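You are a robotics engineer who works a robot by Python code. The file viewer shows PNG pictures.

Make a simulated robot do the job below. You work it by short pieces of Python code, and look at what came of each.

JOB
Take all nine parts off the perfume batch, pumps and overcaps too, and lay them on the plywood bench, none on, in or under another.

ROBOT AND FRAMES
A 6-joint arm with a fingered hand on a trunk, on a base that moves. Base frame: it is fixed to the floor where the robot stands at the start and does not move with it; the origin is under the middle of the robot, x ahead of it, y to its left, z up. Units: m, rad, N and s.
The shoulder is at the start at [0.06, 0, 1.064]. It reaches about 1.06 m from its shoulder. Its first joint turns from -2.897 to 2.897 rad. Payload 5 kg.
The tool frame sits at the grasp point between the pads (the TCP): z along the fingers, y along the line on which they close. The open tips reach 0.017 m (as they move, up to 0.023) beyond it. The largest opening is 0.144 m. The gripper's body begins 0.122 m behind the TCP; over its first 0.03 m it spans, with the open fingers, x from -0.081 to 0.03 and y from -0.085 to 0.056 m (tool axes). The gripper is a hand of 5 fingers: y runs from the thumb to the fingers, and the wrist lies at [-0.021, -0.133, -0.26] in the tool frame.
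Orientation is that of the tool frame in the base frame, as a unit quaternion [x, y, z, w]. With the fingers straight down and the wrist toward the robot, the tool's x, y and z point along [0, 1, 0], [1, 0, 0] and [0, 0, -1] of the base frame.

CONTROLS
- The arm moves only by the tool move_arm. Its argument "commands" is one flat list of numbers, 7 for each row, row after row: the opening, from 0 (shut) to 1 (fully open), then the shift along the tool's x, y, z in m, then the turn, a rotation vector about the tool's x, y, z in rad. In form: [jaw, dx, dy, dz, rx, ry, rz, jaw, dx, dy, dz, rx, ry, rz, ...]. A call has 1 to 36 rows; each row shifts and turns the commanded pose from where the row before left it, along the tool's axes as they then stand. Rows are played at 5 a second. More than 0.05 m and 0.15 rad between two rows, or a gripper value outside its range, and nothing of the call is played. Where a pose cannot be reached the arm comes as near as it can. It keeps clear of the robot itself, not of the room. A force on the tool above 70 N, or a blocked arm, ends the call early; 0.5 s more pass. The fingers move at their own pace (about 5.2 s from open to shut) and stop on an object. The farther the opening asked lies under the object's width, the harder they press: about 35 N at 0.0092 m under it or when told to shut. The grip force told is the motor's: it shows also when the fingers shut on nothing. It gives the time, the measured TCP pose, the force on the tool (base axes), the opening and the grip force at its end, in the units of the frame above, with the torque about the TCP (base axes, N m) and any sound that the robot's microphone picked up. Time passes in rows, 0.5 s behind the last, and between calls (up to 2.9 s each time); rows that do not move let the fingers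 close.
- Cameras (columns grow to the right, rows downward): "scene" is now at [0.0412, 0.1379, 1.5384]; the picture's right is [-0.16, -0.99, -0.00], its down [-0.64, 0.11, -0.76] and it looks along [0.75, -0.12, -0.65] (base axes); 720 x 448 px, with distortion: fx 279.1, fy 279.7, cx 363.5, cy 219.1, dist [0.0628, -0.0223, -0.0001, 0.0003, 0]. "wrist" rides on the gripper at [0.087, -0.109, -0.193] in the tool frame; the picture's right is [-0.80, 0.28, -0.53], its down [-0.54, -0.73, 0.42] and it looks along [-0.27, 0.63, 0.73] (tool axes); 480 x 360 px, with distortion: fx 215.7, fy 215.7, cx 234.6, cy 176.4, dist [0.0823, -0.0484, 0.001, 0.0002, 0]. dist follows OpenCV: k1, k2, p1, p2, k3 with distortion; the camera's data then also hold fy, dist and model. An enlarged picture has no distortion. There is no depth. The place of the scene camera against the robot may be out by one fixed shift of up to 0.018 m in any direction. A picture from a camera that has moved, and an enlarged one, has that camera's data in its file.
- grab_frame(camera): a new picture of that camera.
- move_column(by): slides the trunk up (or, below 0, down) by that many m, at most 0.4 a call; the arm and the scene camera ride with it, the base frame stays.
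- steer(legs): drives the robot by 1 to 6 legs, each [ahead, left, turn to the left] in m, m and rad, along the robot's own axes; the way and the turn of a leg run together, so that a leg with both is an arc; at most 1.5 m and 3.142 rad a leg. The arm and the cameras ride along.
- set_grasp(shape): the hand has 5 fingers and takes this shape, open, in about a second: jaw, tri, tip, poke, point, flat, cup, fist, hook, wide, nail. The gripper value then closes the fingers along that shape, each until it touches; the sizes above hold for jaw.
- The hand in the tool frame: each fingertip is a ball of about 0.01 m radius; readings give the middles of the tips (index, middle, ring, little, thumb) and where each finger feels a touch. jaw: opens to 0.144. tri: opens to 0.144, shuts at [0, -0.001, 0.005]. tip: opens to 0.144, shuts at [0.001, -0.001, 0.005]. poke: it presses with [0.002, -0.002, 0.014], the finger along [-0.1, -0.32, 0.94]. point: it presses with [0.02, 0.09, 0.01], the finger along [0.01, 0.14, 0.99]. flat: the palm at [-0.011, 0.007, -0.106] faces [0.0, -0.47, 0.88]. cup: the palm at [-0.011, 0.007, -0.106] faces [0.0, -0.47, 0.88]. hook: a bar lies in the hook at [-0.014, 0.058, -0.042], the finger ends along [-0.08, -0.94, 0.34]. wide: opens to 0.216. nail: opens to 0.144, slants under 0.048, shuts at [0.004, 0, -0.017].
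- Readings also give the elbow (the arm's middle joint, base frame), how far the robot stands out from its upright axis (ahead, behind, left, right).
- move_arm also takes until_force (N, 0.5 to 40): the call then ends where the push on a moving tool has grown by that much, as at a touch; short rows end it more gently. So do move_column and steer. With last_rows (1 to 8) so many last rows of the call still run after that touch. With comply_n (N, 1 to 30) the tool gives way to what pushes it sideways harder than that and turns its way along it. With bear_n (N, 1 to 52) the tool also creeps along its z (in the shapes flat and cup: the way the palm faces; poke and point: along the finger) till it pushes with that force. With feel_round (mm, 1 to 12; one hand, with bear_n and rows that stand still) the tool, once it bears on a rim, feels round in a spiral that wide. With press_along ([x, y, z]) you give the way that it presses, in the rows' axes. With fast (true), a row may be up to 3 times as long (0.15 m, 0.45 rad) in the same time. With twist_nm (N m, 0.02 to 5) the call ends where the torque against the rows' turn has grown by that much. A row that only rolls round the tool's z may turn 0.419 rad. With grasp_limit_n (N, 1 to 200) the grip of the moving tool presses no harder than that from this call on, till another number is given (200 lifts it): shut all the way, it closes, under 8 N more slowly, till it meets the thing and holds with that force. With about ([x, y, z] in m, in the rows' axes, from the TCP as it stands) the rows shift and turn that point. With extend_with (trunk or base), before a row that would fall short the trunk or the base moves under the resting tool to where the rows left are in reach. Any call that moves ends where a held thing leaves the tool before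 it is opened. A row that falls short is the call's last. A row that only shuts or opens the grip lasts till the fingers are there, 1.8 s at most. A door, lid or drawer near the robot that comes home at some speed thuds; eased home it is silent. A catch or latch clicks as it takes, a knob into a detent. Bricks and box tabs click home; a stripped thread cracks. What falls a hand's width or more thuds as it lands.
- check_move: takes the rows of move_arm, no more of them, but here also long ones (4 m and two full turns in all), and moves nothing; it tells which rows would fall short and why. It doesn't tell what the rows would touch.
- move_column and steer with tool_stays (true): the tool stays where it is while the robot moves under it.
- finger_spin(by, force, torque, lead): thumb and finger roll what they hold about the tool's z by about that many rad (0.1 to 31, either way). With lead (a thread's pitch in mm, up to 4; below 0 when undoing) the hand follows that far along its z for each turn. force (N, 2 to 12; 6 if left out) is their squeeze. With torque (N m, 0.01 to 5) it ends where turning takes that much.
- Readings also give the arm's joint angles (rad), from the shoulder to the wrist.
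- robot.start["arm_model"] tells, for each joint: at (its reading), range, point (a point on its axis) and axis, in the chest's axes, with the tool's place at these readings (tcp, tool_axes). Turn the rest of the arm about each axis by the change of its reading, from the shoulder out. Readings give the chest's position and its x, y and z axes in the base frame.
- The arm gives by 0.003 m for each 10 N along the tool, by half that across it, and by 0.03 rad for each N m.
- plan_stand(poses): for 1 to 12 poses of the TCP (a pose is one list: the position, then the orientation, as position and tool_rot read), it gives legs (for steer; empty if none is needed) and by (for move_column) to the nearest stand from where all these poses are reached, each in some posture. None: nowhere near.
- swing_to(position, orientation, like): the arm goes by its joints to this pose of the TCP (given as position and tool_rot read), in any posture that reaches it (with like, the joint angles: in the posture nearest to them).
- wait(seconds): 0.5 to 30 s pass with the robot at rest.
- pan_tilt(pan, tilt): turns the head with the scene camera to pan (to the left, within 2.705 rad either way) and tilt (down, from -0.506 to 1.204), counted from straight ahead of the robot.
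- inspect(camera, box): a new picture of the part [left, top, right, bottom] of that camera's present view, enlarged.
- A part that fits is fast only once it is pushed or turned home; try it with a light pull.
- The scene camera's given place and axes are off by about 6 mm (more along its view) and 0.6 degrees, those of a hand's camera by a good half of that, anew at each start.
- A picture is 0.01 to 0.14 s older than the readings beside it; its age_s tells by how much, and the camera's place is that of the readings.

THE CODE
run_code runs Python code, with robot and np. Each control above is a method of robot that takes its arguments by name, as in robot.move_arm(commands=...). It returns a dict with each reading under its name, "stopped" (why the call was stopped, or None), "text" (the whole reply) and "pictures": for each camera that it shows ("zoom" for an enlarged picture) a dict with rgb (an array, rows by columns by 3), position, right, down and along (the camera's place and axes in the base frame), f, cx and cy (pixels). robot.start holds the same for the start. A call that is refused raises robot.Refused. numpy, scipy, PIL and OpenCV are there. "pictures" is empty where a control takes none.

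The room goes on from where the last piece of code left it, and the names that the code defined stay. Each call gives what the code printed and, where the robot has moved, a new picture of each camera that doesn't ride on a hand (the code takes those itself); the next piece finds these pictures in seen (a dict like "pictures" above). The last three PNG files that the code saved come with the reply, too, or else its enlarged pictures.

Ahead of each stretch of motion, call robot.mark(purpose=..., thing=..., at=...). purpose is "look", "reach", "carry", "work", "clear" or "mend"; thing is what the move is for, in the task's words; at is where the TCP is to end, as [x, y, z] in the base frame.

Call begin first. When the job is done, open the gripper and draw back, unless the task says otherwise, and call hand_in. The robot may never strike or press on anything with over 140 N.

Request:
begin()

```text
The code runs in /workdir/runs/start0.
time: 0.0
position: [0.2502, -0.4269, 1.062]
tool_rot: [0.707, 0.707, 0.0, 0.0]
ft_force: [0.5, 0.0, -0.5]
ft_torque: [-0.01, -0.03, 0.0]
gripper_width: 0.1436
finger_force: 0.1
shape: jaw
fingertips: [[0.0082, 0.0812, 0.0047], [-0.0161, 0.082, 0.0064], [-0.0397, 0.0829, -0.0004], [-0.0615, 0.0805, -0.0259], [0.0005, -0.083, 0.0033]]
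joint angles: [1.445, 0.028, 0.0, 1.871, 0.262, 1.466, -2.098]
elbow: [0.067, -0.048, 1.4169]
trunk travel left (down, up): [-0.473, 0.117]
robot x, y, heading: [0.0003, -0.0036, -0.001]
stands out: [0.357, 0.319, 0.319, 0.515]
chest position: [-0.0006, -0.0007, 1.0641]
chest axes: [[1.0, 0.0, 0.0001], [0.0, 1.0, 0.0007], [-0.0001, -0.0007, 1.0]]
head pan, tilt: [-0.164, 0.707]
at 0 s; pictures: scene
```

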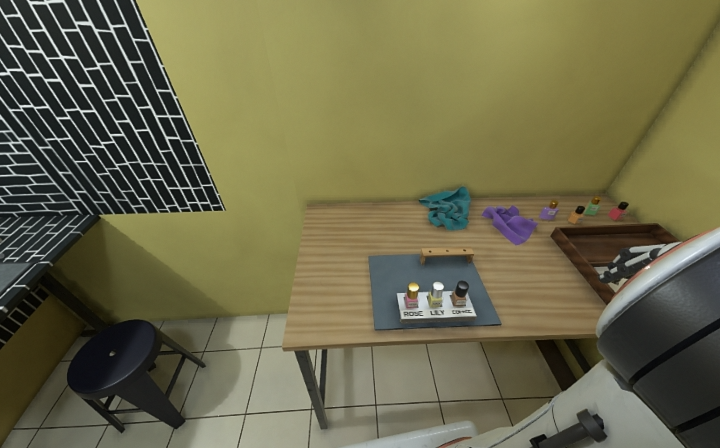

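```python
print(robot.start.keys())
print({k:v for k,v in robot.start.items() if k not in ('pictures','text')})
p=robot.start['pictures']['scene']
print({k:v for k,v in p.items() if k!='rgb'})
r=robot.inspect(camera='scene',box=[380,235,500,335])
print(r['text'])
r2=robot.inspect(camera='scene',box=[280,170,700,370])
```

```text
dict_keys(['stopped', 'text', 'time', 'position', 'tool_rot', 'ft_force', 'ft_torque', 'gripper_width', 'finger_force', 'shape', 'fingertips', 'joint angles', 'elbow', 'trunk travel left (down, up)', 'robot x, y, heading', 'stands out', 'chest position', 'chest axes', 'head pan, tilt', 'pictures', 'arm_model'])
{'stopped': None, 'time': 0.0, 'position': [0.2502, -0.4269, 1.062], 'tool_rot': [0.707, 0.707, 0.0, 0.0], 'ft_force': [0.5, 0.0, -0.5], 'ft_torque': [-0.01, -0.03, 0.0], 'gripper_width': 0.1436, 'finger_force': 0.1, 'shape': 'jaw', 'fingertips': [[0.0082, 0.0812, 0.0047], [-0.0161, 0.082, 0.0064], [-0.0397, 0.0829, -0.0004], [-0.0615, 0.0805, -0.0259], [0.0005, -0.083, 0.0033]], 'joint angles': [1.445, 0.028, 0.0, 1.871, 0.262, 1.466, -2.098], 'elbow': [0.067, -0.048, 1.4169], 'trunk travel left (down, up)': [-0.473, 0.117], 'robot x, y, heading': [0.0003, -0.0036, -0.001], 'stands out': [0.357, 0.319, 0.319, 0.515], 'chest position': [-0.0006, -0.0007, 1.0641], 'chest axes': [[1.0, 0.0, 0.0001], [0.0, 1.0, 0.0007], [-0.0001, -0.0007, 1.0]], 'head pan, tilt': [-0.164, 0.707], 'arm_model': {'at': [1.44513, 0.0281, 0.0, 1.87064, 0.2611, 1.46573, -2.09823], 'range': [[-2.86234, 2.86234], [-1.46608, 2.05949], [0.0, 0.0], [0.03491, 2.56563], [-2.86234, 2.86234], [-2.86234, 2.86234], [-3.00197, 3.00197]], 'point': [[0.0601, 0.0006, -0.1714], [0.0601, 0.0007, 0.0002], [0.0605, -0.0022, 0.1063], [0.0663, -0.0477, 0.3528], [0.0835, -0.1835, 0.3476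], [0.1166, -0.4456, 0.2579], [0.1587, -0.4457, 0.202]], 'axis': [[-0.0001, -0.0007, -1.0], [0.9921, 0.1254, -0.0002], [0.0, 0.0, 0.0], [0.9921, 0.1254, -0.0002], [0.1187, -0.9395, -0.3215], [0.8984, -0.4363, 0.0507], [0.6015, -0.0007, -0.7989]], 'slides': [False, False, False, False, False, False, False], 'tcp': [0.2498, -0.4245, -0.0023], 'tool_axes': [[0.0005, 1.0, -0.0005], [1.0, -0.0005, -0.0004], [-0.0004, -0.0005, -1.0]]}}
{'position': array([0.0412, 0.1379, 1.5384]), 'right': array([-1.637e-01, -9.865e-01, -7.000e-04]), 'down': array([-0.6407,  0.1068, -0.7603]), 'along': array([ 0.7502, -0.124 , -0.6495]), 'f': 279.1, 'cx': 363.5, 'cy': 219.1, 'fy': 279.7, 'dist': array([ 0.0628, -0.0223, -0.0001,  0.0003,  0.    ]), 'model': 'radial', 'age_s': 0.047}
4.55 times; it has an f, cx and cy of its own
at 0 s; pictures: 002_zoom.png, 003_zoom.png
```

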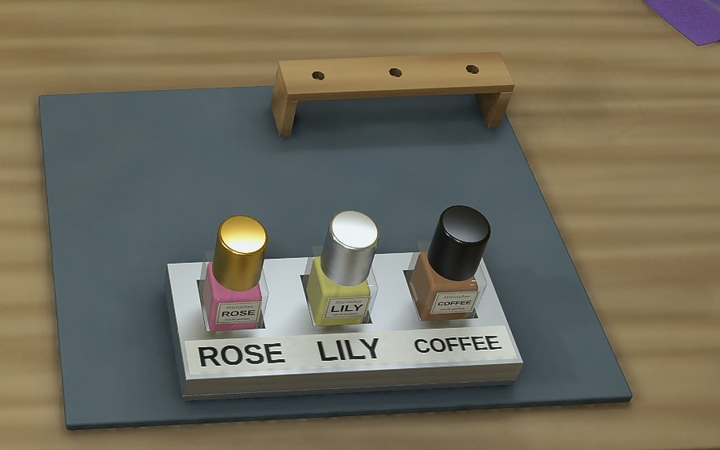

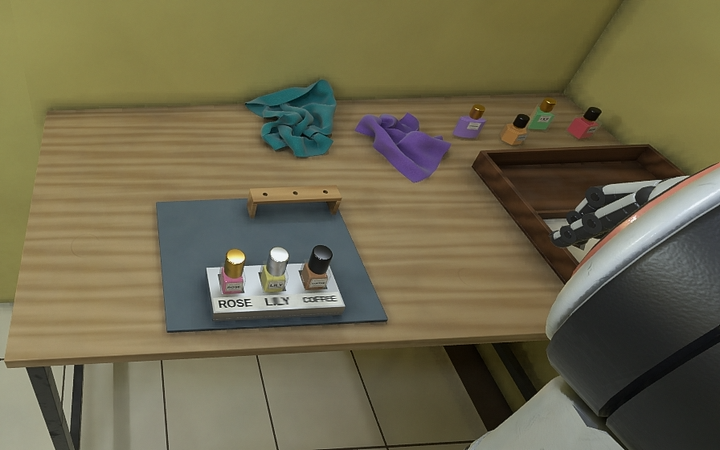

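```python
from PIL import Image
import cv2
def save(p,name,scale=1):
    im=Image.fromarray(p['rgb'])
    if scale!=1: im=im.resize((int(im.width*scale),int(im.height*scale)),Image.LANCZOS)
    im.save(name)
z1=robot.inspect(camera='scene',box=[392,272,482,328])['pictures']['zoom']
print({k:v for k,v in z1.items() if k!='rgb'}, z1['rgb'].shape)
save(z1,'a.png',2)
w=robot.grab_frame(camera='wrist')['pictures']['wrist']
print({k:v for k,v in w.items() if k!='rgb'})
save(w,'b.png',2)
z2=robot.inspect(camera='scene',box=[530,180,690,300])['pictures']['zoom']
save(z2,'c.png',1.5)
```

```text
{'position': array([0.0412, 0.1379, 1.5384]), 'right': array([-1.637e-01, -9.865e-01, -7.000e-04]), 'down': array([-0.6407,  0.1068, -0.7603]), 'along': array([ 0.7502, -0.124 , -0.6495]), 'f': 2261.5, 'cx': -228.6, 'cy': -422.4, 'age_s': 0.047} (450, 720, 3)
{'position': array([ 0.14  , -0.3405,  1.2528]), 'right': array([ 0.2835, -0.7971,  0.5332]), 'down': array([-0.7265, -0.5415, -0.4232]), 'along': array([ 0.626 , -0.2674, -0.7326]), 'f': 215.7, 'cx': 234.6, 'cy': 176.4, 'fy': 215.7, 'dist': array([ 0.0823, -0.0484,  0.001 ,  0.0002,  0.    ]), 'model': 'radial', 'age_s': 0.047}
at 0 s; pictures: a.png, b.png, c.png
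```

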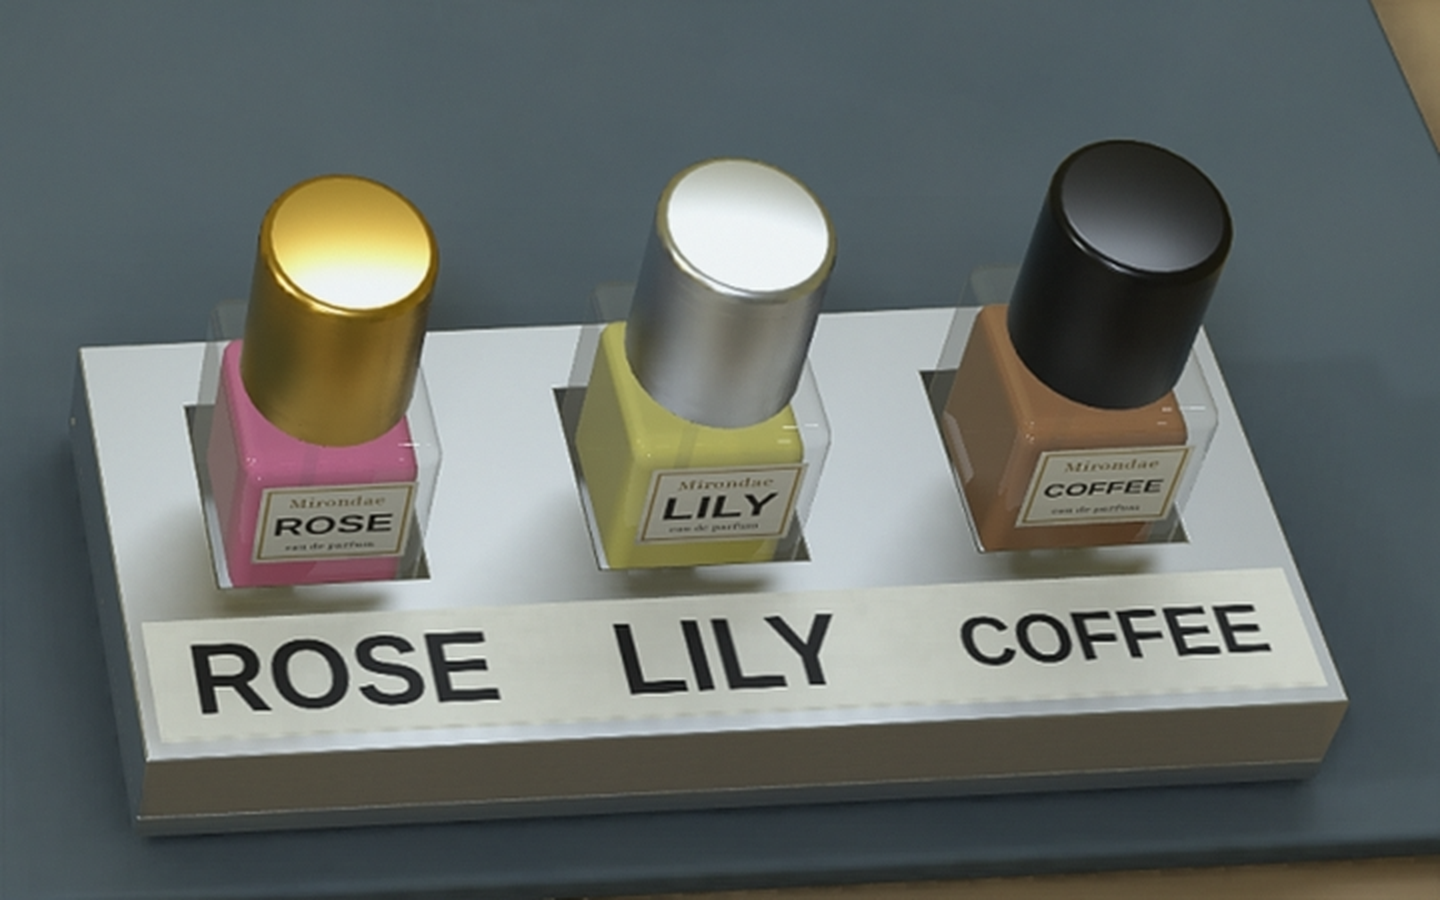

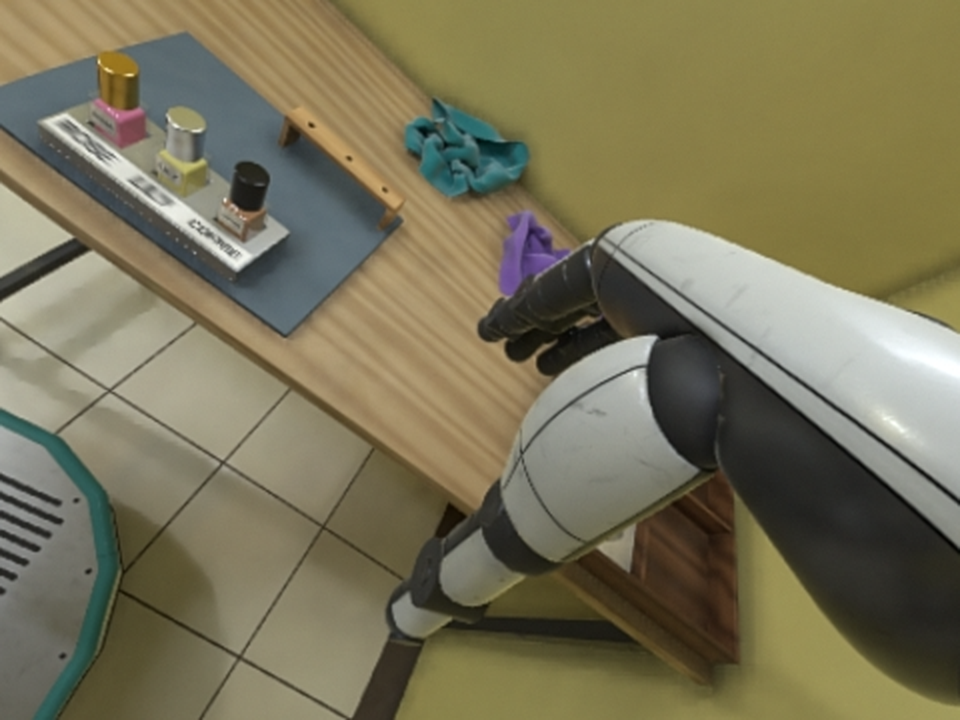

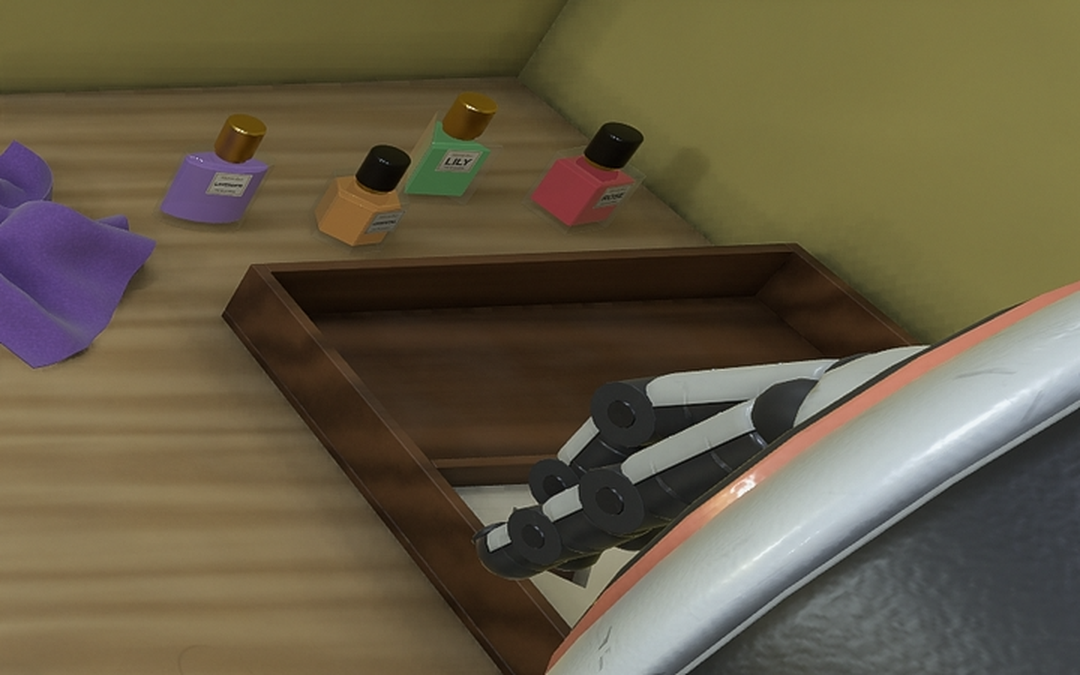

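```python
w1=robot.inspect(camera='wrist',box=[10,15,160,150])['pictures']['zoom']
print({k:v for k,v in w1.items() if k!='rgb'}, w1['rgb'].shape)
save(w1,'a.png',3)
w2=robot.inspect(camera='wrist',box=[70,5,220,175])['pictures']['zoom']
print({k:v for k,v in w2.items() if k!='rgb'}, w2['rgb'].shape)
save(w2,'b.png',3)
z3=robot.inspect(camera='scene',box=[360,240,510,335])['pictures']['zoom']
print({k:v for k,v in z3.items() if k!='rgb'}, z3['rgb'].shape)
save(z3,'c.png',2)
```

```text
{'position': array([ 0.14  , -0.3405,  1.2528]), 'right': array([ 0.2835, -0.7971,  0.5332]), 'down': array([-0.7265, -0.5415, -0.4232]), 'along': array([ 0.626 , -0.2674, -0.7326]), 'f': 570.6, 'cx': 631.7, 'cy': 426.5, 'age_s': 0.047} (358, 480, 3)
{'position': array([ 0.14  , -0.3405,  1.2528]), 'right': array([ 0.2835, -0.7971,  0.5332]), 'down': array([-0.7265, -0.5415, -0.4232]), 'along': array([ 0.626 , -0.2674, -0.7326]), 'f': 467.2, 'cx': 428.5, 'cy': 361.3, 'age_s': 0.047} (358, 480, 3)
{'position': array([0.0412, 0.1379, 1.5384]), 'right': array([-1.637e-01, -9.865e-01, -7.000e-04]), 'down': array([-0.6407,  0.1068, -0.7603]), 'along': array([ 0.7502, -0.124 , -0.6495]), 'f': 1337.0, 'cx': 22.9, 'cy': -98.5, 'age_s': 0.047} (450, 720, 3)
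at 0 s; pictures: a.png, b.png, c.png
```

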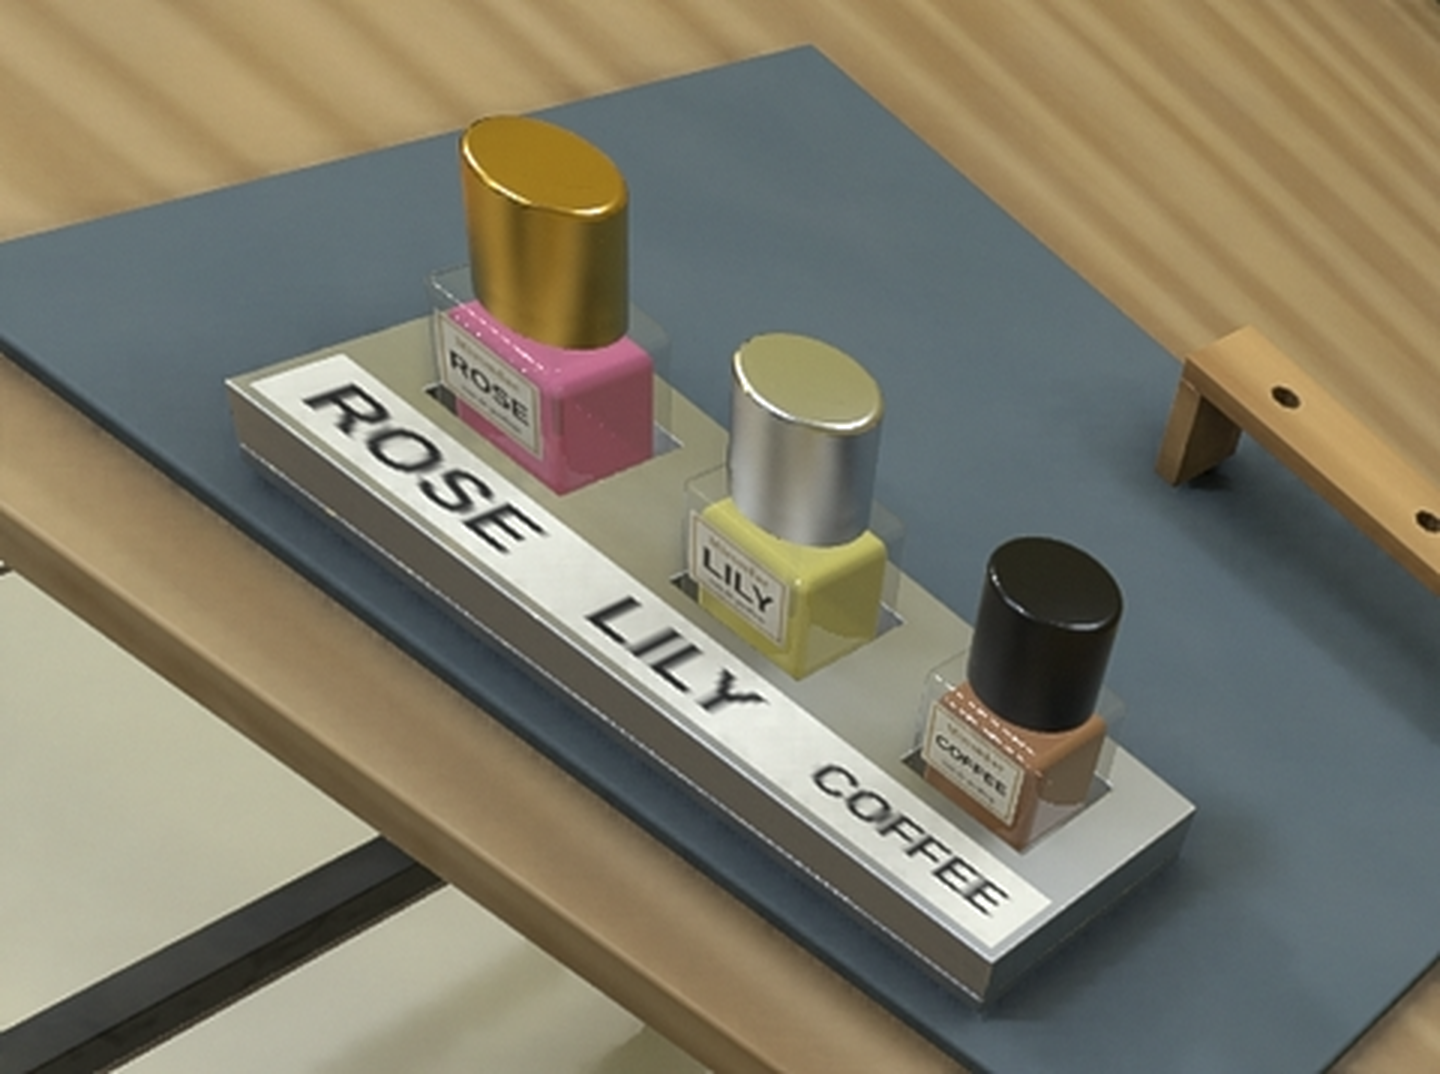

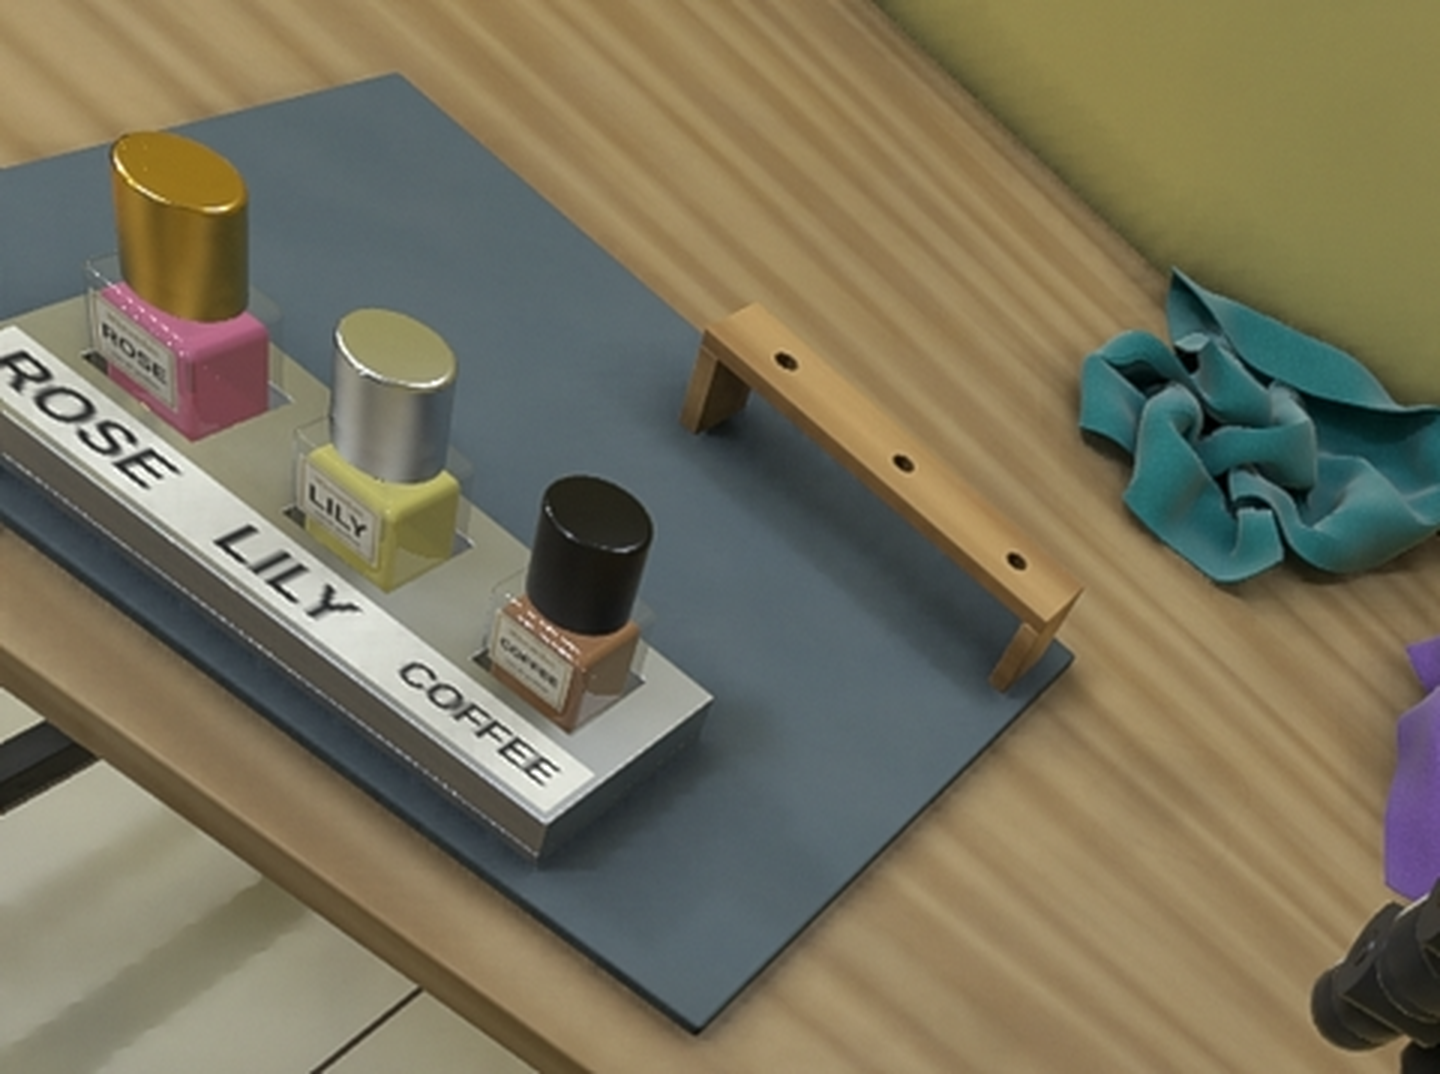

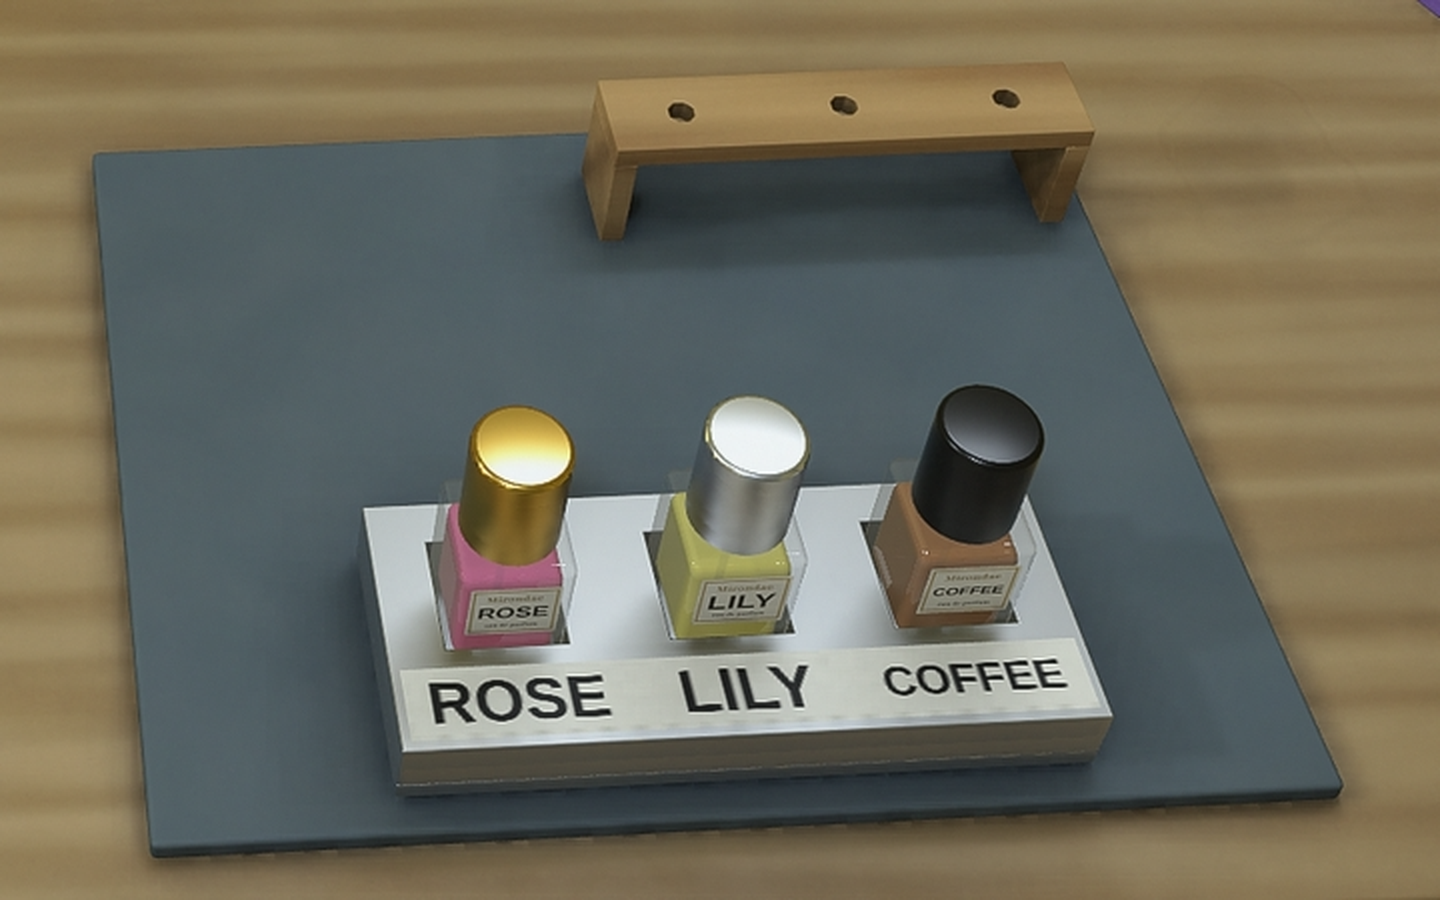

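```python
def ray(p,u,v,s=1):
    u=(u+0.5)/s-0.5; v=(v+0.5)/s-0.5
    if 'dist' in p and p['dist'] is not None:
        K=np.array([[p['f'],0,p['cx']],[0,p.get('fy',p['f']),p['cy']],[0,0,1]])
        x,y=cv2.undistortPoints(np.array([[[u,v]]],float),K,np.array(p['dist'],float))[0,0]
    else:
        x=(u-p['cx'])/p['f']; y=(v-p['cy'])/p['f']
    d=np.array(p['along'])+x*np.array(p['right'])+y*np.array(p['down'])
    return np.array(p['position'],float),d/np.linalg.norm(d)
def tri(*rays):
    A=np.zeros((3,3));b=np.zeros(3)
    for o,d in rays:
        M=np.eye(3)-np.outer(d,d);A+=M;b+=M@o
    X=np.linalg.solve(A,b)
    return X,[float(np.linalg.norm(np.cross(X-o,d))) for o,d in rays]
def atz(r,z):
    o,d=r; return o+d*(z-o[2])/d[2]
def proj(p,X,s=1):
    d=np.array(X)-p['position']; x=d@p['right']/(d@p['along']); y=d@p['down']/(d@p['along'])
    if 'dist' in p:
        k1,k2,p1,p2,k3=p['dist']; r2=x*x+y*y; f=1+k1*r2+k2*r2*r2
        x,y=x*f+2*p1*x*y+p2*(r2+2*x*x),y*f+p1*(r2+2*y*y)+2*p2*x*y
    return ((np.array([p['cx']+p['f']*x,p['cy']+p.get('fy',p['f'])*y])+0.5)*s-0.5)
np.set_printoptions(precision=4,suppress=True)
pts={'gold':[(z1,349,243,2),(w1,545,165,3)],
'silver':[(z1,747,226,2),(w1,808,381,3)],
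'black':[(z1,1143,207,2),(w1,1055,583,3)],
'nestFL':[(z1,147,759,2),(w1,225,381,3)],
'nestFR':[(z1,1348,700,2),(w1,993,962,3)],
'nestFRb':[(z1,1312,777,2),(w1,984,1015,3)],
'matBL':[(z3,94,155,2),(w1,810,44,3)],
'matFR':[(z3,1341,787,2),(w2,696,1026,3)],
'h1':[(z3,681,111,2),(w2,786,361,3)],
'h2':[(z3,844,105,2),(w2,903,463,3)],
'h3':[(z3,1006,98,2),(w2,1016,561,3)],
'rackfoot':[(z3,1063,221,2),(w2,1003,692,3)],
'pocketRoseFL':[(z1,219,588,2),(w1,424,389,3)],
'pocketLilyFL':[(z1,600,570,2),(w1,668,581,3)],
'pocketCofFL':[(z1,979,552,2),(w1,902,760,3)],
'pocketCofFR':[(z1,1190,541,2),(w1,1022,851,3)],
'pocketRoseFR':[(z1,431,578,2),(w1,561,495,3)],
}
P={}
for k,v in pts.items():
    P[k],e=tri(*[ray(*a) for a in v]); print(k,P[k],np.round(e,4))
```

```text
gold [ 0.4692 -0.0683  0.9171] [0.0041 0.0041]
silver [ 0.4612 -0.1344  0.9176] [0.004 0.004]
black [ 0.4532 -0.2004  0.9185] [0.0038 0.0038]
nestFL [ 0.4237 -0.0274  0.8456] [0.0042 0.0042]
nestFR [ 0.4007 -0.2301  0.8463] [0.0043 0.0043]
nestFRb [ 0.4016 -0.2308  0.8207] [0.0046 0.0046]
matBL [0.682  0.014  0.8204] [0.0043 0.0043]
matFR [ 0.3821 -0.2982  0.8206] [0.0044 0.0044]
h1 [ 0.6251 -0.1786  0.8687] [0.0036 0.0036]
h2 [ 0.6179 -0.2341  0.8695] [0.0036 0.0036]
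h3 [ 0.611  -0.2896  0.8702] [0.0034 0.0034]
rackfoot [ 0.5913 -0.3125  0.8256] [0.0041 0.0041]
pocketRoseFL [ 0.4529 -0.0482  0.8461] [0.0046 0.0046]
pocketLilyFL [ 0.4452 -0.1141  0.8461] [0.0043 0.0043]
pocketCofFL [ 0.4381 -0.1804  0.8462] [0.0046 0.0046]
pocketCofFR [ 0.433  -0.2164  0.8483] [0.0047 0.0047]
pocketRoseFR [ 0.4485 -0.0847  0.8466] [0.0046 0.0046]
at 0 s; pictures: none, as the robot has not moved
```

```python
from scipy.spatial.transform import Rotation as Rot, Slerp
p=robot.start['pictures']['scene']
for n,(u,v) in dict(tFL=(283,345),tBL=(306,201),tFR=(596,332),trayL=(551,238),trayF=(604,303),purple=(519,244),teal=(450,230),matFL=(375,330),matFR=(501,324),matBL=(369,256)).items():
    print(n,atz(ray(p,u,v),0.818))
R0=Rot.from_matrix(np.array([[0,1,0],[1,0,0],[0,0,-1]]).T)
def Ry(yaw,tilt=0,pitch=0):
    # yaw about base z, then tilt about tool y, pitch about tool x
    return Rot.from_euler('z',yaw)*R0*Rot.from_euler('y',tilt)*Rot.from_euler('x',pitch)
S=dict(robot.start)
def cur(): return np.array(S['position'],float),Rot.from_quat(S['tool_rot'])
def rel(p0,r0,p1,r1):
    return list(r0.inv().apply(np.array(p1)-p0))+list((r0.inv()*r1).as_rotvec())
def chk(poses,jaw=0.4):
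    p0,r0=cur(); c=[]
    for p1,r1 in poses:
        c+=[jaw]+rel(p0,r0,p1,r1); p0,r0=np.array(p1,float),r1
    return robot.check_move(commands=[float(x) for x in c])['text']
Y=-0.118
print(chk([([0.453,-0.2,0.98],Ry(Y)),([0.453,-0.2,0.86],Ry(Y)),([0.469,-0.068,0.86],Ry(Y)),([0.47,0.13,0.83],Ry(Y)),([0.65,0.13,0.83],Ry(Y)),([0.42,-0.40,0.83],Ry(Y)),([0.58,-0.45,0.83],Ry(Y))]))
```

```text
tFL [0.4156 0.2866 0.818 ]
tBL [1.0315 0.2241 0.818 ]
tFR [ 0.3222 -0.5284  0.818 ]
trayL [ 0.659  -0.6485  0.818 ]
trayF [ 0.3958 -0.6183  0.818 ]
purple [ 0.6491 -0.5205  0.818 ]
teal [ 0.7571 -0.3116  0.818 ]
matFL [0.4148 0.045  0.818 ]
matFR [ 0.3789 -0.2969  0.818 ]
matBL [0.6778 0.0136 0.818 ]
would fall short: row 3, 4, 5, 6 (row 3: joint 3 at its end (1 is at the shoulder); short by 0.034 m and 0.0 rad; another posture of the arm reaches the last pose; with extend_with the robot looks for a place from which the rows are in reach)
fingertips at the last pose, as now bent (base frame): [[0.661, -0.449, 0.824], [0.659, -0.474, 0.823], [0.657, -0.497, 0.829], [0.652, -0.518, 0.855], [0.497, -0.439, 0.826]]
at 0 s; pictures: scene
```

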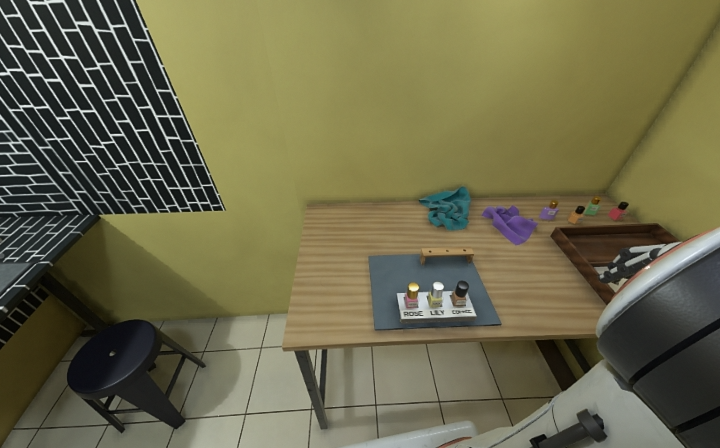

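```python
AM=robot.start['arm_model']
from scipy.optimize import least_squares
def fk(q,full=False):
    T=np.eye(4); pts=[]
    for i in range(7):
        a=np.array(AM['axis'][i]); pt=np.array(AM['point'][i])
        pts.append(T[:3,:3]@pt+T[:3,3])
        if np.linalg.norm(a)<0.5: continue
        Rm=Rot.from_rotvec(a/np.linalg.norm(a)*(q[i]-AM['at'][i])).as_matrix()
        M=np.eye(4);M[:3,:3]=Rm;M[:3,3]=pt-Rm@pt
        T=T@M
    pos=T[:3,:3]@np.array(AM['tcp'])+T[:3,3]
    Rt=T[:3,:3]@np.array(AM['tool_axes']).T
    return (pos,Rt,pts) if full else (pos,Rt)
idx=[0,1,3,4,5,6]
lo=np.array(AM['range'])[idx,0];hi=np.array(AM['range'])[idx,1]
def ik(p,r,q0,chest):
    def full(x):
        q=np.zeros(7);q[idx]=x;return q
    def f(x):
        a,b=fk(full(x)); return np.r_[(a+chest-p),0.3*(Rot.from_matrix(b)*r.inv()).as_rotvec()]
    s=least_squares(f,np.clip(np.array(q0)[idx],lo+1e-4,hi-1e-4),bounds=(lo,hi))
    return full(s.x),np.linalg.norm(s.fun)
def track(poses,chest,q=None,p0=None,r0=None,verbose=True):
    if q is None: q=np.array(S['joint angles'])
    a,b=fk(q); p0=a+chest; r0=Rot.from_matrix(b); out=[]
    for p1,r1 in poses:
        sl=Slerp([0,1],Rot.concatenate([r0,r1])); em=0
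        for t in np.linspace(0,1,7)[1:]:
            q,e=ik(p0+(np.array(p1)-p0)*t,sl(t),q,chest); em=max(em,e)
        pts=fk(q,True)[2]
        if verbose: print(np.round(p1,3),np.round(q[idx],2),'err %.3f max %.3f'%(e,em),'elb',np.round(pts[3]+chest,2),'wr',np.round(pts[5]+chest,2))
        p0,r0=np.array(p1),r1; out.append(q)
    return out
poses=[([0.453,-0.2,0.98],Ry(Y)),([0.453,-0.2,0.86],Ry(Y)),([0.469,-0.068,0.86],Ry(Y)),([0.50,0.13,0.83],Ry(Y)),([0.65,0.13,0.83],Ry(Y)),([0.42,-0.40,0.83],Ry(Y)),([0.58,-0.45,0.83],Ry(Y))]
for ch in ([0,0,1.064],[0,0,0.86],[-0.15,0,1.064]):
    print(ch); track(poses,np.array(ch))
print(robot.plan_stand(poses=[list(map(float,list(p)+list(r.as_quat()))) for p,r in poses])['text'])
```

```text
[0, 0, 1.064]
[ 0.453 -0.2    0.98 ] [ 0.67 -0.23  2.34  0.48  0.65 -1.2 ] err 0.000 max 0.000 elb [0.03 0.03 1.42] wr [ 0.32 -0.21  1.24]
[ 0.453 -0.2    0.86 ] [ 0.67  0.02  2.46  1.18  0.39 -1.82] err 0.000 max 0.000 elb [ 0.1  -0.03  1.42] wr [ 0.32 -0.21  1.12]
[ 0.469 -0.068  0.86 ] [ 0.27 -0.09  2.57  1.11  0.11 -1.29] err 0.006 max 0.006 elb [ 0.07 -0.    1.42] wr [ 0.34 -0.08  1.12]
[0.5  0.13 0.83] [-0.39  0.09  2.47  1.64 -0.34 -1.05] err 0.000 max 0.007 elb [0.13 0.03 1.41] wr [0.37 0.12 1.09]
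[0.65 0.13 0.83] [-0.27  0.4   2.03  2.06 -0.29 -1.62] err 0.000 max 0.000 elb [0.23 0.05 1.37] wr [0.52 0.12 1.09]
[ 0.42 -0.4   0.83] [ 1.07  0.38  2.05  0.93  0.67 -2.03] err 0.000 max 0.000 elb [ 0.14 -0.15  1.38] wr [ 0.29 -0.41  1.09]
[ 0.58 -0.45  0.83] [ 0.87  0.68  1.57  0.7   0.66 -1.59] err 0.000 max 0.000 elb [ 0.22 -0.19  1.32] wr [ 0.45 -0.46  1.09]
[0, 0, 0.86]
[ 0.453 -0.2    0.98 ] [ 0.68 -0.34  1.92  0.05  1.2  -1.  ] err 0.000 max 0.000 elb [-0.    0.05  1.21] wr [ 0.32 -0.21  1.24]
[ 0.453 -0.2    0.86 ] [ 0.67 -0.31  2.2   0.26  0.87 -1.06] err 0.000 max 0.000 elb [0.   0.05 1.21] wr [ 0.32 -0.21  1.12]
[ 0.469 -0.068  0.86 ] [ 0.27 -0.46  2.31 -0.05  0.77 -0.43] err 0.000 max 0.000 elb [-0.06  0.03  1.19] wr [ 0.33 -0.07  1.12]
[0.5  0.13 0.83] [-0.38 -0.29  2.26 -0.69  0.76  0.62] err 0.000 max 0.000 elb [-0.   -0.02  1.21] wr [0.37 0.12 1.09]
[0.65 0.13 0.83] [-0.27  0.11  1.85 -0.58  0.71  0.46] err 0.000 max 0.000 elb [0.13 0.02 1.21] wr [0.52 0.12 1.09]
[ 0.42 -0.4   0.83] [ 1.07  0.09  1.87  0.4   1.04 -1.59] err 0.000 max 0.000 elb [ 0.09 -0.06  1.21] wr [ 0.29 -0.41  1.09]
[ 0.58 -0.45  0.83] [ 0.87  0.46  1.38  0.28  1.03 -1.3 ] err 0.000 max 0.000 elb [ 0.18 -0.15  1.16] wr [ 0.45 -0.46  1.09]
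[-0.15, 0, 1.064]
[ 0.453 -0.2    0.98 ] [ 0.47  0.12  1.97  0.33  0.55 -0.85] err 0.000 max 0.000 elb [-0.02 -0.04  1.41] wr [ 0.32 -0.21  1.24]
[ 0.453 -0.2    0.86 ] [ 0.47  0.31  2.07  0.89  0.29 -1.3 ] err 0.000 max 0.000 elb [ 0.04 -0.06  1.39] wr [ 0.32 -0.21  1.12]
[ 0.469 -0.068  0.86 ] [ 0.17  0.25  2.15  0.32  0.11 -0.42] err 0.000 max 0.000 elb [ 0.03 -0.02  1.4 ] wr [ 0.33 -0.07  1.12]
[0.5  0.13 0.83] [-0.27  0.4   2.03 -1.22  0.29  1.38] err 0.000 max 0.000 elb [0.08 0.05 1.37] wr [0.37 0.12 1.09]
[0.65 0.13 0.83] [-0.2   0.73  1.48 -0.66  0.42  0.68] err 0.000 max 0.000 elb [0.17 0.05 1.3 ] wr [0.52 0.12 1.09]
[ 0.42 -0.4   0.83] [ 0.83  0.57  1.74  0.81  0.58 -1.64] err 0.000 max 0.000 elb [ 0.06 -0.16  1.34] wr [ 0.29 -0.41  1.09]
[ 0.58 -0.45  0.83] [ 0.71  0.98  1.03  0.38  0.76 -1.17] err 0.000 max 0.000 elb [ 0.15 -0.2   1.23] wr [ 0.45 -0.46  1.09]
legs: []
by: -0.1
at 0 s; pictures: scene
```

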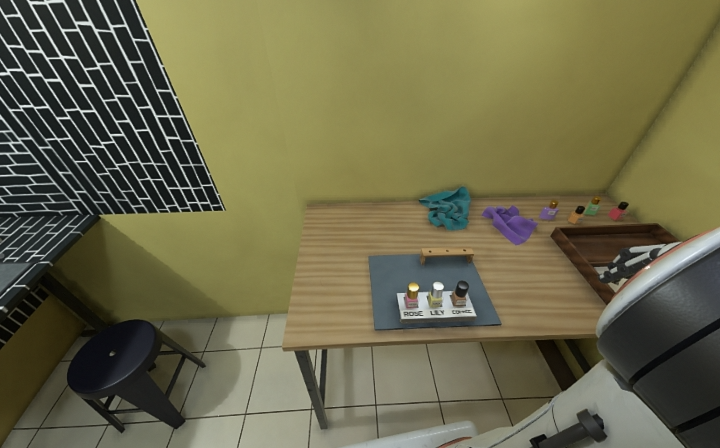

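```python
print(Ry(0,-0.8).as_matrix())
poses=[([0.453,-0.2,0.98],Ry(Y+0.3)),([0.469,-0.068,0.86],Ry(Y)),([0.469,-0.068,0.98],Ry(Y)),([0.50,0.16,0.83],Ry(Y,-0.85)),([0.65,0.16,0.83],Ry(Y,-0.85)),([0.469,-0.068,0.98],Ry(Y)),([0.45,-0.45,0.83],Ry(Y,-0.85)),([0.58,-0.45,0.83],Ry(Y,-0.85))]
for ch in ([0,0,0.914],[0,0,0.86],[0,0,0.80]):
    print(ch); track(poses,np.array(ch))
```

```text
[[ 0.      1.      0.    ]
 [ 0.6967  0.     -0.7174]
 [-0.7174  0.     -0.6967]]
[0, 0, 0.914]
[ 0.453 -0.2    0.98 ] [ 0.75 -0.25  1.98  0.24  1.26 -1.48] err 0.000 max 0.000 elb [0.02 0.03 1.27] wr [ 0.33 -0.25  1.24]
[ 0.469 -0.068  0.86 ] [ 0.27 -0.41  2.41  0.03  0.59 -0.43] err 0.000 max 0.000 elb [-0.04  0.03  1.25] wr [ 0.33 -0.07  1.12]
[ 0.469 -0.068  0.98 ] [ 0.27 -0.48  2.16 -0.13  0.96 -0.46] err 0.000 max 0.000 elb [-0.06  0.03  1.25] wr [ 0.33 -0.07  1.24]
[0.5  0.16 0.83] [-0.82  0.29  1.95 -1.52  1.6   0.66] err 0.000 max 0.000 elb [0.15 0.1  1.24] wr [0.39 0.36 1.02]
[0.65 0.16 0.83] [-0.64  0.56  1.54 -1.53  1.52  0.49] err 0.000 max 0.000 elb [0.24 0.13 1.19] wr [0.54 0.36 1.02]
[ 0.469 -0.068  0.98 ] [ 0.27 -0.48  2.16 -0.13  0.96 -0.46] err 0.000 max 0.000 elb [-0.06  0.03  1.25] wr [ 0.33 -0.07  1.24]
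[ 0.45 -0.45  0.83] [ 0.74  0.03  2.29 -2.56  0.26  1.44] err 0.000 max 0.000 elb [ 0.1  -0.03  1.27] wr [ 0.34 -0.25  1.02]
[ 0.58 -0.45  0.83] [ 0.56  0.28  1.96 -1.95  0.35  0.89] err 0.000 max 0.000 elb [ 0.18 -0.07  1.24] wr [ 0.47 -0.25  1.02]
[0, 0, 0.86]
[ 0.453 -0.2    0.98 ] [ 0.75 -0.25  1.85  0.15  1.39 -1.45] err 0.000 max 0.000 elb [0.02 0.03 1.21] wr [ 0.33 -0.25  1.24]
[ 0.469 -0.068  0.86 ] [ 0.27 -0.46  2.31 -0.05  0.77 -0.43] err 0.000 max 0.000 elb [-0.06  0.03  1.19] wr [ 0.33 -0.07  1.12]
[ 0.469 -0.068  0.98 ] [ 0.27 -0.47  2.02 -0.19  1.12 -0.48] err 0.000 max 0.000 elb [-0.06  0.03  1.19] wr [ 0.33 -0.07  1.24]
[0.5  0.16 0.83] [-0.82  0.21  1.9  -1.53  1.69  0.52] err 0.000 max 0.000 elb [0.14 0.08 1.2 ] wr [0.39 0.36 1.02]
[0.65 0.16 0.83] [-0.64  0.51  1.49 -1.53  1.58  0.37] err 0.000 max 0.000 elb [0.23 0.12 1.15] wr [0.54 0.36 1.02]
[ 0.469 -0.068  0.98 ] [ 0.27 -0.47  2.02 -0.19  1.12 -0.48] err 0.000 max 0.000 elb [-0.06  0.03  1.19] wr [ 0.33 -0.07  1.24]
[ 0.45 -0.45  0.83] [ 0.74 -0.06  2.23 -1.86  0.16  0.78] err 0.000 max 0.000 elb [ 0.07 -0.01  1.22] wr [ 0.34 -0.25  1.02]
[ 0.58 -0.45  0.83] [ 0.56  0.21  1.91 -1.54  0.34  0.47] err 0.000 max 0.000 elb [ 0.15 -0.06  1.2 ] wr [ 0.47 -0.25  1.02]
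[0, 0, 0.8]
[ 0.453 -0.2    0.98 ] [ 0.75 -0.23  1.68  0.07  1.55 -1.43] err 0.000 max 0.000 elb [0.03 0.03 1.15] wr [ 0.33 -0.25  1.24]
[ 0.469 -0.068  0.86 ] [ 0.27 -0.48  2.17 -0.13  0.94 -0.45] err 0.000 max 0.000 elb [-0.06  0.03  1.13] wr [ 0.33 -0.07  1.12]
[ 0.469 -0.068  0.98 ] [ 0.27 -0.44  1.85 -0.26  1.28 -0.52] err 0.000 max 0.000 elb [-0.05  0.03  1.14] wr [ 0.33 -0.07  1.24]
[0.5  0.16 0.83] [-0.82  0.15  1.83 -1.56  1.79  0.35] err 0.000 max 0.000 elb [0.12 0.07 1.14] wr [0.39 0.36 1.02]
[0.65 0.16 0.83] [-0.64  0.46  1.41 -1.54  1.67  0.22] err 0.000 max 0.000 elb [0.21 0.12 1.1 ] wr [0.54 0.36 1.02]
[ 0.469 -0.068  0.98 ] [ 0.27 -0.44  1.85 -0.26  1.28 -0.52] err 0.000 max 0.000 elb [-0.05  0.03  1.14] wr [ 0.33 -0.07  1.24]
[ 0.45 -0.45  0.83] [ 0.74 -0.14  2.15 -0.89  0.21 -0.22] err 0.000 max 0.000 elb [0.05 0.01 1.16] wr [ 0.34 -0.25  1.02]
[ 0.58 -0.45  0.83] [ 0.56  0.14  1.83 -1.14  0.39  0.02] err 0.000 max 0.000 elb [ 0.14 -0.05  1.14] wr [ 0.47 -0.25  1.02]
at 0 s; pictures: none, as the robot has not moved
```

```python
def upd(r,show=True):
    global S
    for k,v in r.items():
        if k not in('pictures',): S[k]=v
    if show: print(r['text'])
    return r
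robot.mark(purpose='reach',thing='black overcap of the COFFEE bottle',at=[0.453,-0.2,0.90])
upd(robot.move_column(by=-0.15,tool_stays=True),False)
upd(robot.set_grasp(shape='tri'))
```

```text
time: 3.7
position: [0.2499, -0.4264, 1.0621]
tool_rot: [0.708, 0.707, 0.0, 0.0]
ft_force: [0.5, 0.3, 0.1]
ft_torque: [-0.01, 0.01, 0.01]
gripper_width: 0.1423
finger_force: 0.0
shape: tri
fingertips: [[0.012, 0.0812, 0.0043], [-0.0131, 0.0815, 0.0065], [-0.0354, -0.0097, -0.075], [-0.0513, -0.013, -0.0812], [0.0005, -0.083, 0.0033]]
joint angles: [1.445, 0.005, 0.0, 1.531, 0.058, 1.845, -2.032]
elbow: [0.0645, -0.0409, 1.2658]
trunk travel left (down, up): [-0.323, 0.267]
robot x, y, heading: [0.0003, -0.0036, -0.001]
stands out: [0.357, 0.319, 0.319, 0.514]
chest position: [0.0004, -0.0006, 0.914]
chest axes: [[1.0, 0.0, 0.0002], [0.0, 1.0, 0.0007], [-0.0002, -0.0007, 1.0]]
head pan, tilt: [-0.164, 0.707]
at 4 s; pictures: scene
```

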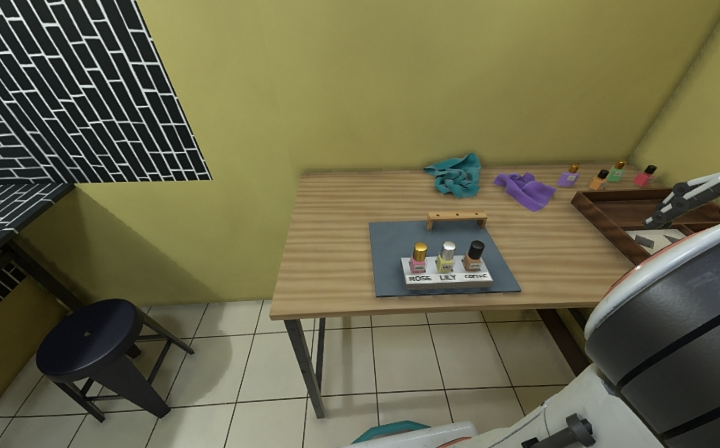

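```python
z4=robot.inspect(camera='scene',box=[396,232,496,294])['pictures']['zoom']
save(z4,'a.png',2)
CMD={'p':None,'r':None,'jaw':1.0}
def rows_for(wps,jaw,v=0.2,w=0.6,acc=0.5,blend=0.03,start=None,minrows=1):
    """wps: list of (pos,rot); rounded corners, eased speed"""
    p0,r0=start if start is not None else cur()
    L=v/w
    X=[np.r_[p0,0,0,0]]+[np.r_[np.array(p,float),L*(r*r0.inv()).as_rotvec()] for p,r in wps]
    pts=[X[0]]
    for i in range(1,len(X)-1):
        a,b,c=X[i-1],X[i],X[i+1]
        la,lc=np.linalg.norm(b-a),np.linalg.norm(c-b)
        da=min(blend,la*0.49); dc=min(blend,lc*0.49)
        s=b+(a-b)/la*da; e=b+(c-b)/lc*dc
        for t in np.linspace(0,1,12): pts.append((1-t)**2*s+2*t*(1-t)*b+t*t*e)
    pts.append(X[-1]); pts=np.array(pts)
    s=np.r_[0,np.cumsum(np.linalg.norm(np.diff(pts,axis=0),axis=1))]; D=max(s[-1],1e-9)
    vv=min(v,np.sqrt(D*acc)); ta=vv/acc; T=D/vv+ta
    n=max(minrows,int(np.ceil(T/0.2)))
    def sp(t): return 0.5*acc*t*t if t<ta else (D-0.5*acc*(T-t)**2 if t>T-ta else 0.5*acc*ta*ta+vv*(t-ta))
    rows=[];pp,rr=p0,r0
    for k in range(1,n+1):
        d=sp(T*k/n); x=np.array([np.interp(d,s,pts[:,j]) for j in range(6)])
        p1=x[:3]; r1=Rot.from_rotvec(x[3:]/L)*r0
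        j=jaw(k/n) if callable(jaw) else jaw
        rows.append([j]+rel(pp,rr,p1,r1)); pp,rr=p1,r1
    return rows
def brief(r):
    keys=['time','position','tool_rot','ft_force','ft_torque','gripper_width','finger_force']
    skip=set(keys+['text','pictures','shape','elbow','trunk travel left (down, up)','robot x, y, heading','stands out','chest position','chest axes','head pan, tilt','joint angles','fingertips'])
    print(' | '.join(f'{k}: {r[k]}' for k in keys if k in r)); 
    ex={k:v for k,v in r.items() if k not in skip and v is not None}
    if ex: print('    ',ex)
def play(rows,show=True,**kw):
    r=robot.move_arm(commands=[float(x) for row in rows for x in row],**kw)
    upd(r,False); CMD['jaw']=rows[-1][0]
    if show: brief(r)
    return r
def J(wd): return float(np.clip(wd/0.144,0,1))
def wrist(): return robot.grab_frame(camera='wrist')['pictures']['wrist']
def zoom_at(cam,X,half):
    p=robot.grab_frame(camera=cam)['pictures'][cam]
    u,v=proj(p,X); H,W=p['rgb'].shape[:2]; hh=half*H/W
    u=np.clip(u,half,W-half-1); v=np.clip(v,hh,H-hh-1)
    return robot.inspect(camera=cam,box=[int(u-half),int(v-hh),int(u+half),int(v+hh)])['pictures']['zoom']
YC=Y+0.25
rows=rows_for([([0.451,-0.2,0.96],Ry(YC))],J(0.06))
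print(len(rows)); print(robot.check_move(commands=[float(x) for row in rows for x in row])['text'])
r=play(rows); print(r['text'])
w3=zoom_at('wrist',[0.46,-0.16,0.92],110); save(w3,'b.png',3)
z5=zoom_at('scene',[0.453,-0.18,0.93],55); save(z5,'c.png',2)
S5=dict(S)
```

```text
11
every row is in reach
fingertips at the last pose, as now bent (base frame): [[0.529, -0.176, 0.954], [0.533, -0.2, 0.953], [0.445, -0.235, 1.034], [0.445, -0.252, 1.04], [0.368, -0.21, 0.956]]
time: 6.4 | position: [0.4502, -0.1978, 0.9596] | tool_rot: [0.659, 0.753, -0.001, -0.001] | ft_force: [-0.5, 0.3, -1.0] | ft_torque: [0.0, -0.02, -0.01] | gripper_width: 0.0604 | finger_force: 0.0
     {"joints allow a turn about the tool's z of": [3.316, -1.396]}
time: 6.4
position: [0.4502, -0.1978, 0.9596]
tool_rot: [0.659, 0.753, -0.001, -0.001]
ft_force: [-0.5, 0.3, -1.0]
ft_torque: [0.0, -0.02, -0.01]
gripper_width: 0.0604
finger_force: 0.0
shape: tri
fingertips: [[0.0121, 0.0392, 0.0062], [-0.0128, 0.0404, 0.0062], [-0.034, -0.0105, -0.0785], [-0.0505, -0.0114, -0.0881], [0.0006, -0.0418, 0.0039]]
joint angles: [0.737, -0.271, 0.0, 2.046, 0.255, 1.171, -1.417]
elbow: [0.0171, 0.0374, 1.2671]
joints allow a turn about the tool's z of: [3.316, -1.396]
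trunk travel left (down, up): [-0.323, 0.267]
robot x, y, heading: [0.0003, -0.0036, -0.001]
stands out: [0.544, 0.319, 0.319, 0.319]
chest position: [0.0005, -0.0006, 0.9145]
chest axes: [[1.0, 0.0, -0.0002], [0.0, 1.0, 0.0], [0.0002, 0.0, 1.0]]
head pan, tilt: [-0.164, 0.707]
at 6 s; pictures: scene, a.png, b.png, c.png
```

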